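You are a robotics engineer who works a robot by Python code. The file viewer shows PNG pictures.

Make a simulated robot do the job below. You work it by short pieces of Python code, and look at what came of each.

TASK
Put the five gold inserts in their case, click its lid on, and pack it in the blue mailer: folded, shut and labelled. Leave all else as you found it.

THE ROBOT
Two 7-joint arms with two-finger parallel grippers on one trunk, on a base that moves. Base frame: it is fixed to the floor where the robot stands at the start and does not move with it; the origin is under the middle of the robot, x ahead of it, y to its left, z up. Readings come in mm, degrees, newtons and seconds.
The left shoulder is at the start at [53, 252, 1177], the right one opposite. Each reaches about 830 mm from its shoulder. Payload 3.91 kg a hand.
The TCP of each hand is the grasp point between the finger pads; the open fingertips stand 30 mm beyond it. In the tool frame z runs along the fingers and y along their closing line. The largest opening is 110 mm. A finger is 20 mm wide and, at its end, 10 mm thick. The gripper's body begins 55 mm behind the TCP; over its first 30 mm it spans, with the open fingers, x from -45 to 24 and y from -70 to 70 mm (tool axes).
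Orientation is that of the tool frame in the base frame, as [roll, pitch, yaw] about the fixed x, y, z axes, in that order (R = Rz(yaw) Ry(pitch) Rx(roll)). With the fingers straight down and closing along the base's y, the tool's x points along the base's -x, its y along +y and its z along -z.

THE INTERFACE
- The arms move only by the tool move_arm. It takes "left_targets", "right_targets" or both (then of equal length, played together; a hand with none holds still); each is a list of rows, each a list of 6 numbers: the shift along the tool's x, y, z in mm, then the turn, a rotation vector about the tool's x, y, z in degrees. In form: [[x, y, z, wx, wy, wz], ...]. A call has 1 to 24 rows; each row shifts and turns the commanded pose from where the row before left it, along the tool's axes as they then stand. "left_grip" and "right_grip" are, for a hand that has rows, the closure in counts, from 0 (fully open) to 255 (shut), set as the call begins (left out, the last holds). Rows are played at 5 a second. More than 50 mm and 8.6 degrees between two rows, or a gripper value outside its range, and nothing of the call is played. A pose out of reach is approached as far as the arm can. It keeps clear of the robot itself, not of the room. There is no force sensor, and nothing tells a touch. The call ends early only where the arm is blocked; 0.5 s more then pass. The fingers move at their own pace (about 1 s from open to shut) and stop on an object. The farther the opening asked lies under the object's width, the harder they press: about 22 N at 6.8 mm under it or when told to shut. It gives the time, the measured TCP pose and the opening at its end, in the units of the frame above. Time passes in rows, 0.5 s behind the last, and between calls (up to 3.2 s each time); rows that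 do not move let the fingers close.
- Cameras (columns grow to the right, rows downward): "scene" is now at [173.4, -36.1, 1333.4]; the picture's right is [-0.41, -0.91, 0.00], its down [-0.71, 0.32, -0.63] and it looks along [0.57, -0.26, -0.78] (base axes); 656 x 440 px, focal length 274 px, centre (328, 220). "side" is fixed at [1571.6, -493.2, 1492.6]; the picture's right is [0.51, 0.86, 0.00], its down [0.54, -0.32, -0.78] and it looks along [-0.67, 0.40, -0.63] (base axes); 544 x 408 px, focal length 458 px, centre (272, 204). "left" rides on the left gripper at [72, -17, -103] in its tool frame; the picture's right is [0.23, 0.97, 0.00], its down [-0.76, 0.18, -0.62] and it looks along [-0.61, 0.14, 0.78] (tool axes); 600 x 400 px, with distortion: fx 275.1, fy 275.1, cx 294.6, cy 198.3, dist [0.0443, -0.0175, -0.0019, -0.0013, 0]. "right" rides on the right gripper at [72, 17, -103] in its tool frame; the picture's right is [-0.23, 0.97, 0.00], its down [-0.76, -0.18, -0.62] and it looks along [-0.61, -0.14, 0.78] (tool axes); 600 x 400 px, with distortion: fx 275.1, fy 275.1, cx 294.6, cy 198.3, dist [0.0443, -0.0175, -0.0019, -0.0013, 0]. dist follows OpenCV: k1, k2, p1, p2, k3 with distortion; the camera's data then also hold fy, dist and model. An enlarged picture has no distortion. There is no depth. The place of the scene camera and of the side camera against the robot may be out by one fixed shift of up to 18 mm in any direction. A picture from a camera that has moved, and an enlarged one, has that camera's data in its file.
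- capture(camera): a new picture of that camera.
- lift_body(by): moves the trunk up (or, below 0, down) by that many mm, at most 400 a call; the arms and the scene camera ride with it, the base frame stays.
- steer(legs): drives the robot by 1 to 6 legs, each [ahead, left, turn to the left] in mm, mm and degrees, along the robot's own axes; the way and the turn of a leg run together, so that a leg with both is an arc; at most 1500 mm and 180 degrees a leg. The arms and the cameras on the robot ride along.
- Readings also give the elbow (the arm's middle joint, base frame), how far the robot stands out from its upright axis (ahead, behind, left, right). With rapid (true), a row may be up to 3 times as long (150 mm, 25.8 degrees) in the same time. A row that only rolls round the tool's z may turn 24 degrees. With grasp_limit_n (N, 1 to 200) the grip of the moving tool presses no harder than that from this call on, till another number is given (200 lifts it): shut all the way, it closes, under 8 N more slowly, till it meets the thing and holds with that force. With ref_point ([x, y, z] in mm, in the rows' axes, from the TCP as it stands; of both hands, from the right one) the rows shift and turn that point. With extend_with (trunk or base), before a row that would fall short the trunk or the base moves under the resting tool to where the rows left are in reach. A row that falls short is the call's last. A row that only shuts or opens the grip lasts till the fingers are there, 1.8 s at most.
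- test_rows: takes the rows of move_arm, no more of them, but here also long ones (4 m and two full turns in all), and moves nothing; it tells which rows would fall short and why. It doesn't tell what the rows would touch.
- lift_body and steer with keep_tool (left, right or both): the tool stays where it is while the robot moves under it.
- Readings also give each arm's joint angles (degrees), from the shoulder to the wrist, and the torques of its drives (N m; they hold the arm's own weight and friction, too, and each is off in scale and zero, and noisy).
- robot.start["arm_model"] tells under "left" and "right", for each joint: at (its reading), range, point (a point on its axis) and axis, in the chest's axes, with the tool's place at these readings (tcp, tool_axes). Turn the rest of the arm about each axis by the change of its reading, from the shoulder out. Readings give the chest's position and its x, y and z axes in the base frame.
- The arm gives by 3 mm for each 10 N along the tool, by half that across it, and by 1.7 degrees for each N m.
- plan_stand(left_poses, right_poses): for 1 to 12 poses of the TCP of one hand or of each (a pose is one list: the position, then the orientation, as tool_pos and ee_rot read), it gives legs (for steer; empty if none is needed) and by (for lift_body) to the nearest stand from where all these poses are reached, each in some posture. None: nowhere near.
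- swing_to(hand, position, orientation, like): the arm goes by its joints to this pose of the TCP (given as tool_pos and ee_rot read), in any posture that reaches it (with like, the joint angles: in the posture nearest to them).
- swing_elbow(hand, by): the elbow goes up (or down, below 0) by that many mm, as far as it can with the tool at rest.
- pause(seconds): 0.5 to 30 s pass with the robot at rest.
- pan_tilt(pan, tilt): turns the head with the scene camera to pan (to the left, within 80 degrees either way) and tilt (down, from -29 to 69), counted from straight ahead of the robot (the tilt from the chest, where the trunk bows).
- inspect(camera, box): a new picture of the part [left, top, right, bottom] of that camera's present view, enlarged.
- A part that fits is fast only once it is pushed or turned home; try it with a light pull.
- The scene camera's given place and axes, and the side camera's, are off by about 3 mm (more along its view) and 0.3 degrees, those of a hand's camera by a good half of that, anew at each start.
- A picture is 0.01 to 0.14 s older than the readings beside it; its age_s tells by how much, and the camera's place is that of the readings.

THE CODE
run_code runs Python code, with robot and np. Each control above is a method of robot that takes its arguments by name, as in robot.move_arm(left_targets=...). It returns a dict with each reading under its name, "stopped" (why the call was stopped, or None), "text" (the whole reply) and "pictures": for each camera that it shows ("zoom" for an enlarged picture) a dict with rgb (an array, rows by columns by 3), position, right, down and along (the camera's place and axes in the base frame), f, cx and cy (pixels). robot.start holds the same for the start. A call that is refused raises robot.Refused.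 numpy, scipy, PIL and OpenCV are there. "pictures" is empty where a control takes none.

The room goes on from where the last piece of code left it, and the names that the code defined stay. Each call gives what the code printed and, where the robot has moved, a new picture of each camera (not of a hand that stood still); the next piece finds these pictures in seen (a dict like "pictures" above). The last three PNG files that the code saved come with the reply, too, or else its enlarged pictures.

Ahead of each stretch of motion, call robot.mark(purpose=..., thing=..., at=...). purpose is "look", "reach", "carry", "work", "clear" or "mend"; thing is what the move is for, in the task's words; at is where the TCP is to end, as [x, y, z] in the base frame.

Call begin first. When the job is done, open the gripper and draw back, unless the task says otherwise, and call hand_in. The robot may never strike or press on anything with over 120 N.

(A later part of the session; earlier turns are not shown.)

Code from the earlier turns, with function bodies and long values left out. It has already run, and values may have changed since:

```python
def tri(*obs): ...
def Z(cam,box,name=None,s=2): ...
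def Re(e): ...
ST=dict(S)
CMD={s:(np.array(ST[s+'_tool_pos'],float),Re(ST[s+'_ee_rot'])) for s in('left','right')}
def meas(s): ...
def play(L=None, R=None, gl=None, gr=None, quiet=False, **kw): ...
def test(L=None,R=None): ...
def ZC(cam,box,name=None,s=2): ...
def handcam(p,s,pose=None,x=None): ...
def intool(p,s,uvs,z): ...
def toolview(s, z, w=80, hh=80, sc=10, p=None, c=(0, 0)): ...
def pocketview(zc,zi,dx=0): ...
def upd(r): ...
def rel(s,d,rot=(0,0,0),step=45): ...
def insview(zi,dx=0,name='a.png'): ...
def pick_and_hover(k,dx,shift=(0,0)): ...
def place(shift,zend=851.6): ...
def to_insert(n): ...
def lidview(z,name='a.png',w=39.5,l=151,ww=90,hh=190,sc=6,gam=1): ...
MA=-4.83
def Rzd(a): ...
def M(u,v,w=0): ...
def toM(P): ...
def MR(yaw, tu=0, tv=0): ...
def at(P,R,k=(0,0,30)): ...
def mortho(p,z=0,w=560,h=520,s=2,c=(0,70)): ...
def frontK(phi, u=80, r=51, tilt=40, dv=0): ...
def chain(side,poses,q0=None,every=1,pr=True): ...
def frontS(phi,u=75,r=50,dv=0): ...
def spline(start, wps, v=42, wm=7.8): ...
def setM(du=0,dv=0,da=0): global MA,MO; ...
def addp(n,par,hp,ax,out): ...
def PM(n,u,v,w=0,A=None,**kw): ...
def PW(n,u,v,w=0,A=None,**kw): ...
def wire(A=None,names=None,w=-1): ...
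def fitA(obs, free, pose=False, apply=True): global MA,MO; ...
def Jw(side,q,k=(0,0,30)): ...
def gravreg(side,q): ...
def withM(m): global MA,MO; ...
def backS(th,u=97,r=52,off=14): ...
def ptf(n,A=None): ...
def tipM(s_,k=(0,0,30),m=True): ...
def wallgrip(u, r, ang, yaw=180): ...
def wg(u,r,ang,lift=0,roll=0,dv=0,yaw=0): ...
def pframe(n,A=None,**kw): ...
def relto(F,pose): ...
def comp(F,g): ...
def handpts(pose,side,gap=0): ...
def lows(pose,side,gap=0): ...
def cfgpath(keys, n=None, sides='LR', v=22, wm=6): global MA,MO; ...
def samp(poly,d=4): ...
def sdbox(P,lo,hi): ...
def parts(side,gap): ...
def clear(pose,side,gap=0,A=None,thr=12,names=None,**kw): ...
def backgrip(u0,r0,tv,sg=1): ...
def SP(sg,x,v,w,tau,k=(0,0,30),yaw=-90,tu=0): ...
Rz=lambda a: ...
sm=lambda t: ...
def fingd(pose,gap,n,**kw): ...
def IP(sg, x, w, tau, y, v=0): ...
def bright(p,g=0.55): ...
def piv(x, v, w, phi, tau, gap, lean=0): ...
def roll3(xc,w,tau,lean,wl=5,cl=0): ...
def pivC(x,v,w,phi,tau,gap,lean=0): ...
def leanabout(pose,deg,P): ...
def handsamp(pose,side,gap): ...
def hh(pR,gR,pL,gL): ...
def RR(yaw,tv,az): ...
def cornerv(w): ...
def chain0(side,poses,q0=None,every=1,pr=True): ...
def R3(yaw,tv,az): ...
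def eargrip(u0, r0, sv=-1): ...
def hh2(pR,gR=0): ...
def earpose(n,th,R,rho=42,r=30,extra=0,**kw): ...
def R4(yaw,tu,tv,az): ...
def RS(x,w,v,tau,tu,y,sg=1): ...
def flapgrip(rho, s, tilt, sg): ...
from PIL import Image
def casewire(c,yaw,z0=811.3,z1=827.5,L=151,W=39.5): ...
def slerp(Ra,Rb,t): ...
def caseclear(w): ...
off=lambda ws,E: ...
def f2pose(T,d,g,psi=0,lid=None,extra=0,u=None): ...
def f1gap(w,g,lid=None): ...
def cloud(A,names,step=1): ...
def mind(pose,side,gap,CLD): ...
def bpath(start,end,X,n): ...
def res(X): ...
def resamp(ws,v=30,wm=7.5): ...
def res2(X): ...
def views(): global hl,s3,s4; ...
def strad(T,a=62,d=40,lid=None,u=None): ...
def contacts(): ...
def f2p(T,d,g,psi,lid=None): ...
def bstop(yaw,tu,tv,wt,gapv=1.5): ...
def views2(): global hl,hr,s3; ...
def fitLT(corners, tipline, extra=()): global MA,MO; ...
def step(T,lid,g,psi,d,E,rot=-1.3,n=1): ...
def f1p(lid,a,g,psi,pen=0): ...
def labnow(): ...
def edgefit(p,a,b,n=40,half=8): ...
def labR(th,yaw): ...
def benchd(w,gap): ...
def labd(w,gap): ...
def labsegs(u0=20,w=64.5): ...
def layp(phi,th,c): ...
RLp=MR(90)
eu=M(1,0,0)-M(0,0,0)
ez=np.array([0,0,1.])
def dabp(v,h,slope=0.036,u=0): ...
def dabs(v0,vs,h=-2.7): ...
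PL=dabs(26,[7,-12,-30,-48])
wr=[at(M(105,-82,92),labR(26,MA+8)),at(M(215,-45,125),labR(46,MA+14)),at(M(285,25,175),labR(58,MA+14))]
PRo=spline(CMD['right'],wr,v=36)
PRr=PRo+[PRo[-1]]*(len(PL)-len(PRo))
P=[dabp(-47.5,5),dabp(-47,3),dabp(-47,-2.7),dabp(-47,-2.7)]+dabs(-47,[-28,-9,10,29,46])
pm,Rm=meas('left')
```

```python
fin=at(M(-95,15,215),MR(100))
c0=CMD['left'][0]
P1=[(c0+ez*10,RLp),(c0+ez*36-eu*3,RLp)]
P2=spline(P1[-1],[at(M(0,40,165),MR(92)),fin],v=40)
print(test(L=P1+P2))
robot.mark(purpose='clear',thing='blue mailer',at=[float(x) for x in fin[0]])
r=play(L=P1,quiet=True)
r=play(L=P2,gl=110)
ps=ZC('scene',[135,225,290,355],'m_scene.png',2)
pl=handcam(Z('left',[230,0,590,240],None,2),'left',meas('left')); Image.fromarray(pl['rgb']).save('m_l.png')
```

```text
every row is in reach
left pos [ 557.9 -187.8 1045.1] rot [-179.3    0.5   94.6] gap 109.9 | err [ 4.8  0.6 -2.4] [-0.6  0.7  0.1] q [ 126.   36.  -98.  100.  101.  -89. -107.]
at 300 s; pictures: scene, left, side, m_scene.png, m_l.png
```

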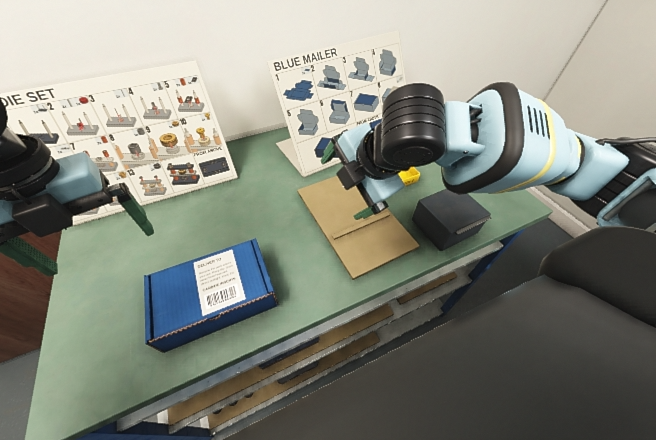

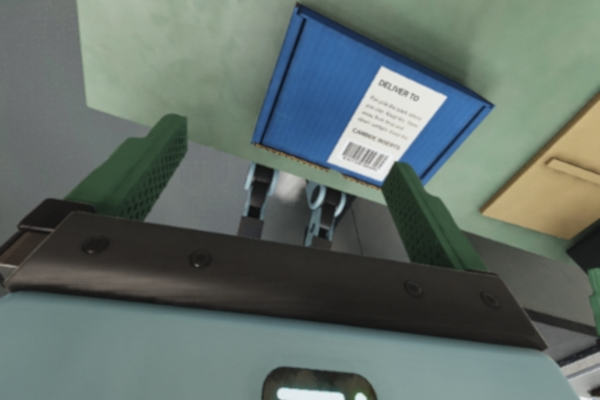

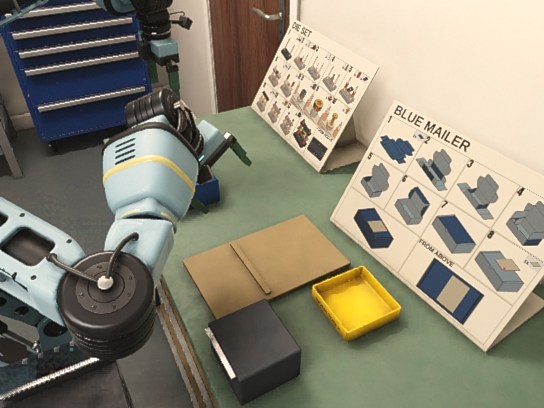

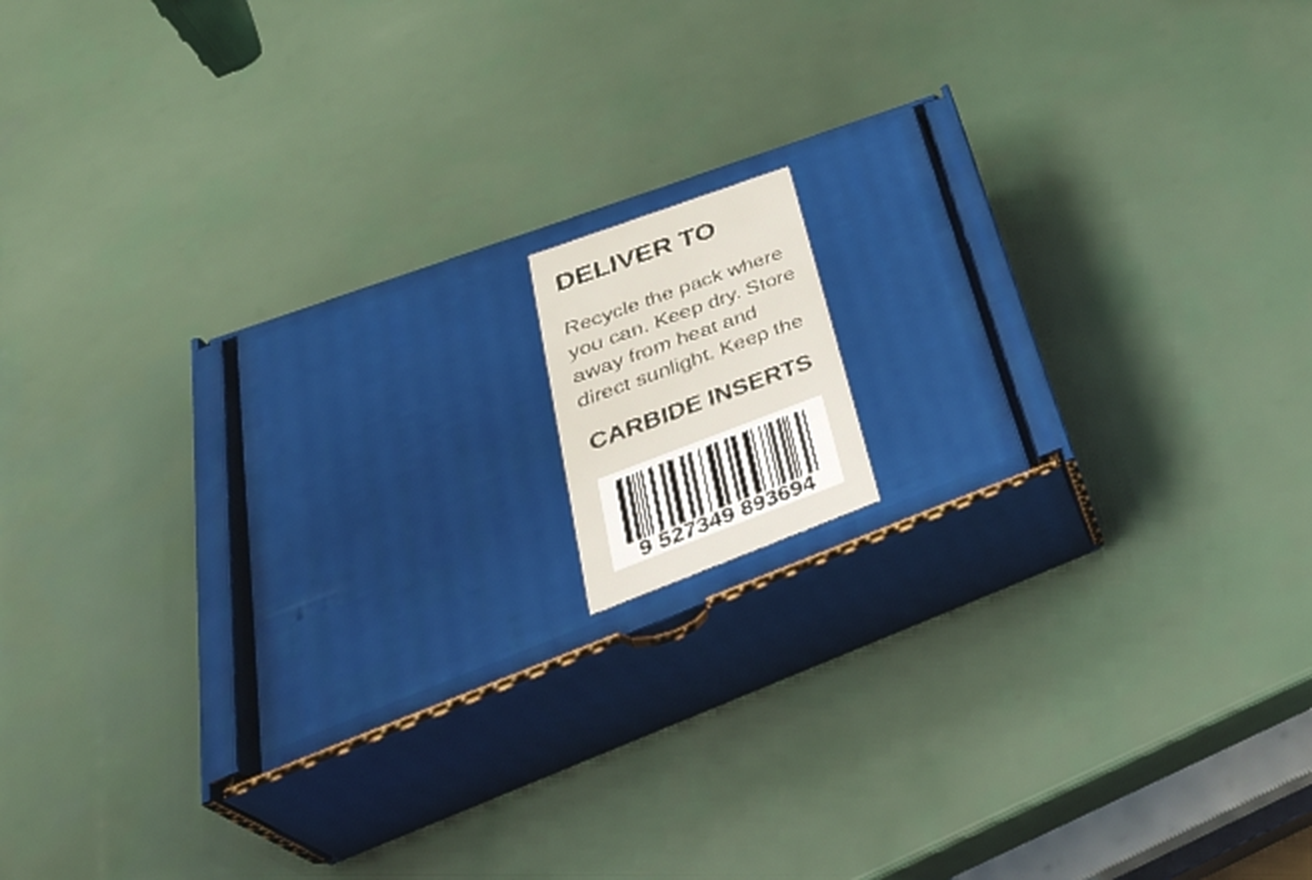

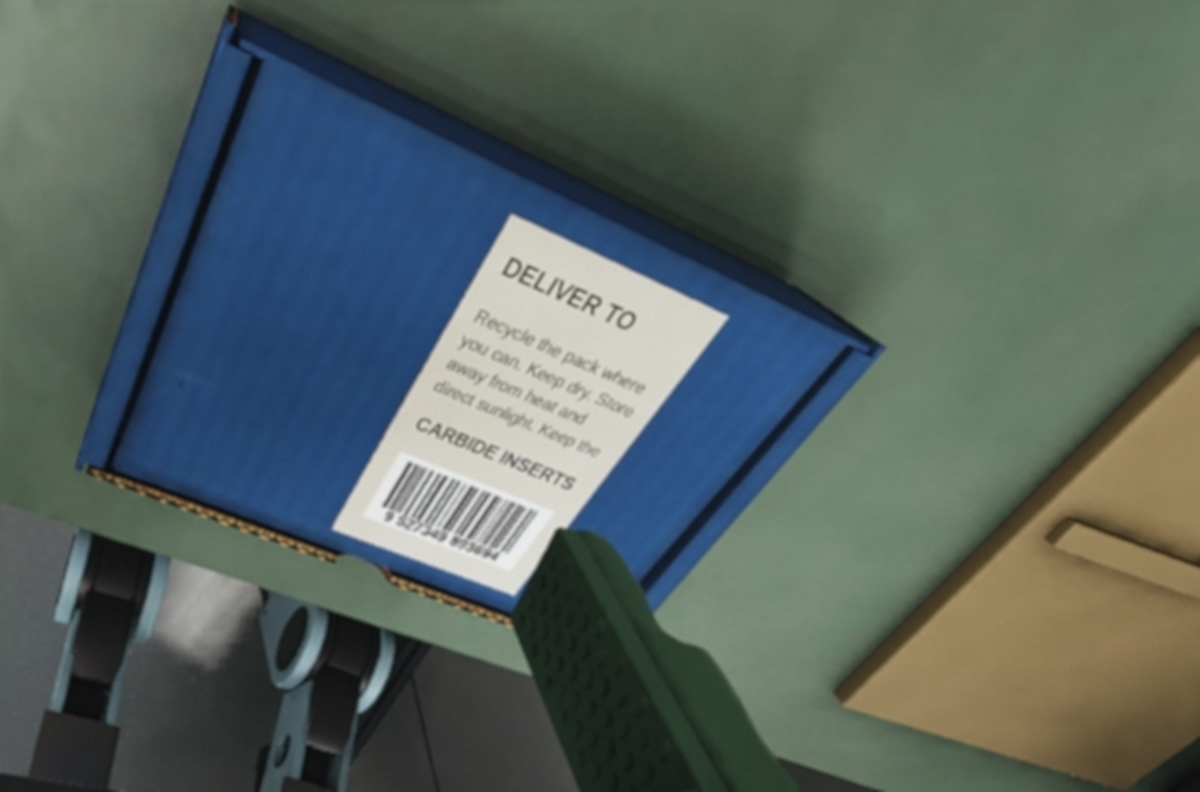

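```python
for k,(a,b) in {'farL':((528,256),(512,213)),'farR':((790,166),(729,316)),'nearL':((590,614),(332,528)),'boxBL':((192,339),(228,20)),'boxBR':((946,85),(885,348)),'boxFL':((202,803),(78,467))}.items():
    X,e=tri((ps,*a),(pl,*b)); print(k,np.round(toM(X),1),e)
s0=robot.start['pictures']['side']['rgb']; s1=seen['side']['rgb']
Image.fromarray(np.hstack([s0,s1])).resize((1632,612)).save('cmp.png')
```

```text
farL [-19.5  56.1  62.7] [0.3, 0.3]
farR [57.2 57.5 62.2] [0.3, 0.3]
nearL [-17.4 -57.8  59.1] [0.1, 0.1]
boxBL [-110.8   66.1   62.2] [0.5, 0.5]
boxBR [108.1  68.7  61.9] [0.2, 0.2]
boxFL [-108.6  -69.5   62.1] [0.4, 0.4]
at 300 s; pictures: cmp.png
```

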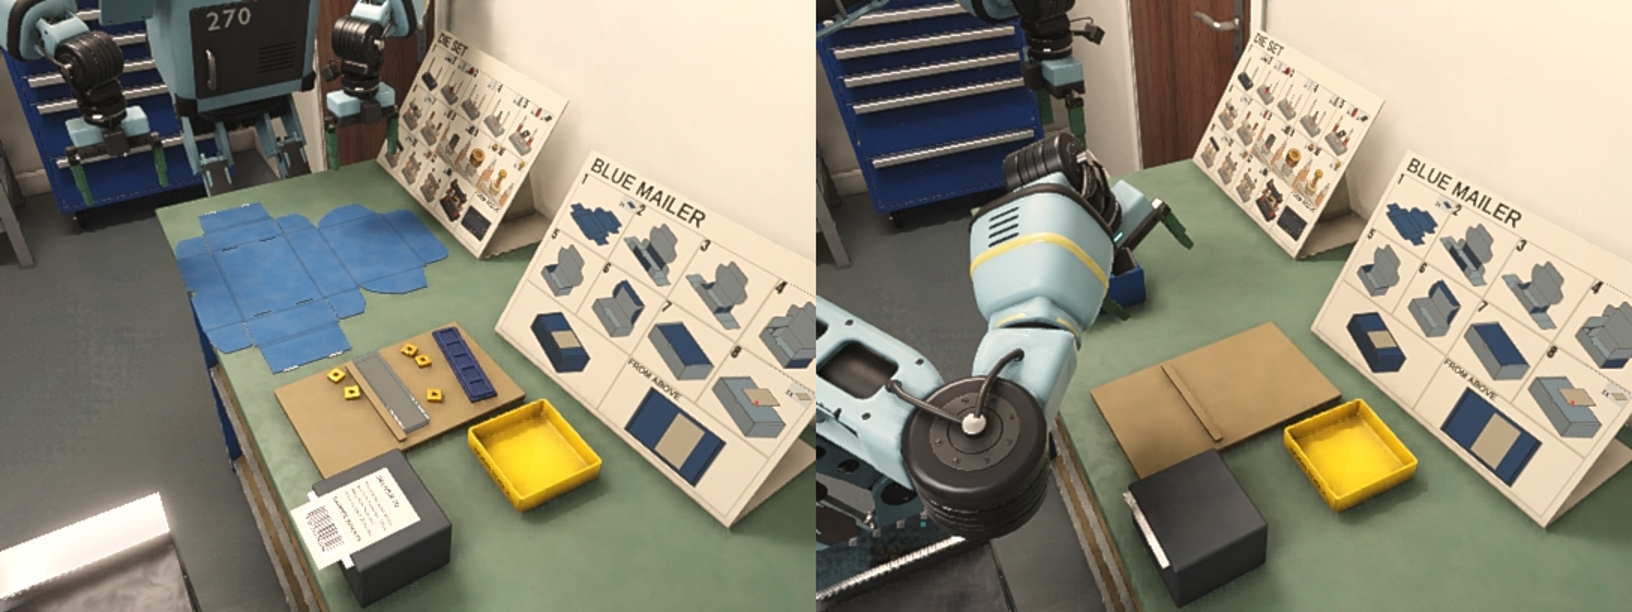

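Request:
hand_in()

```text
Handed in.
```

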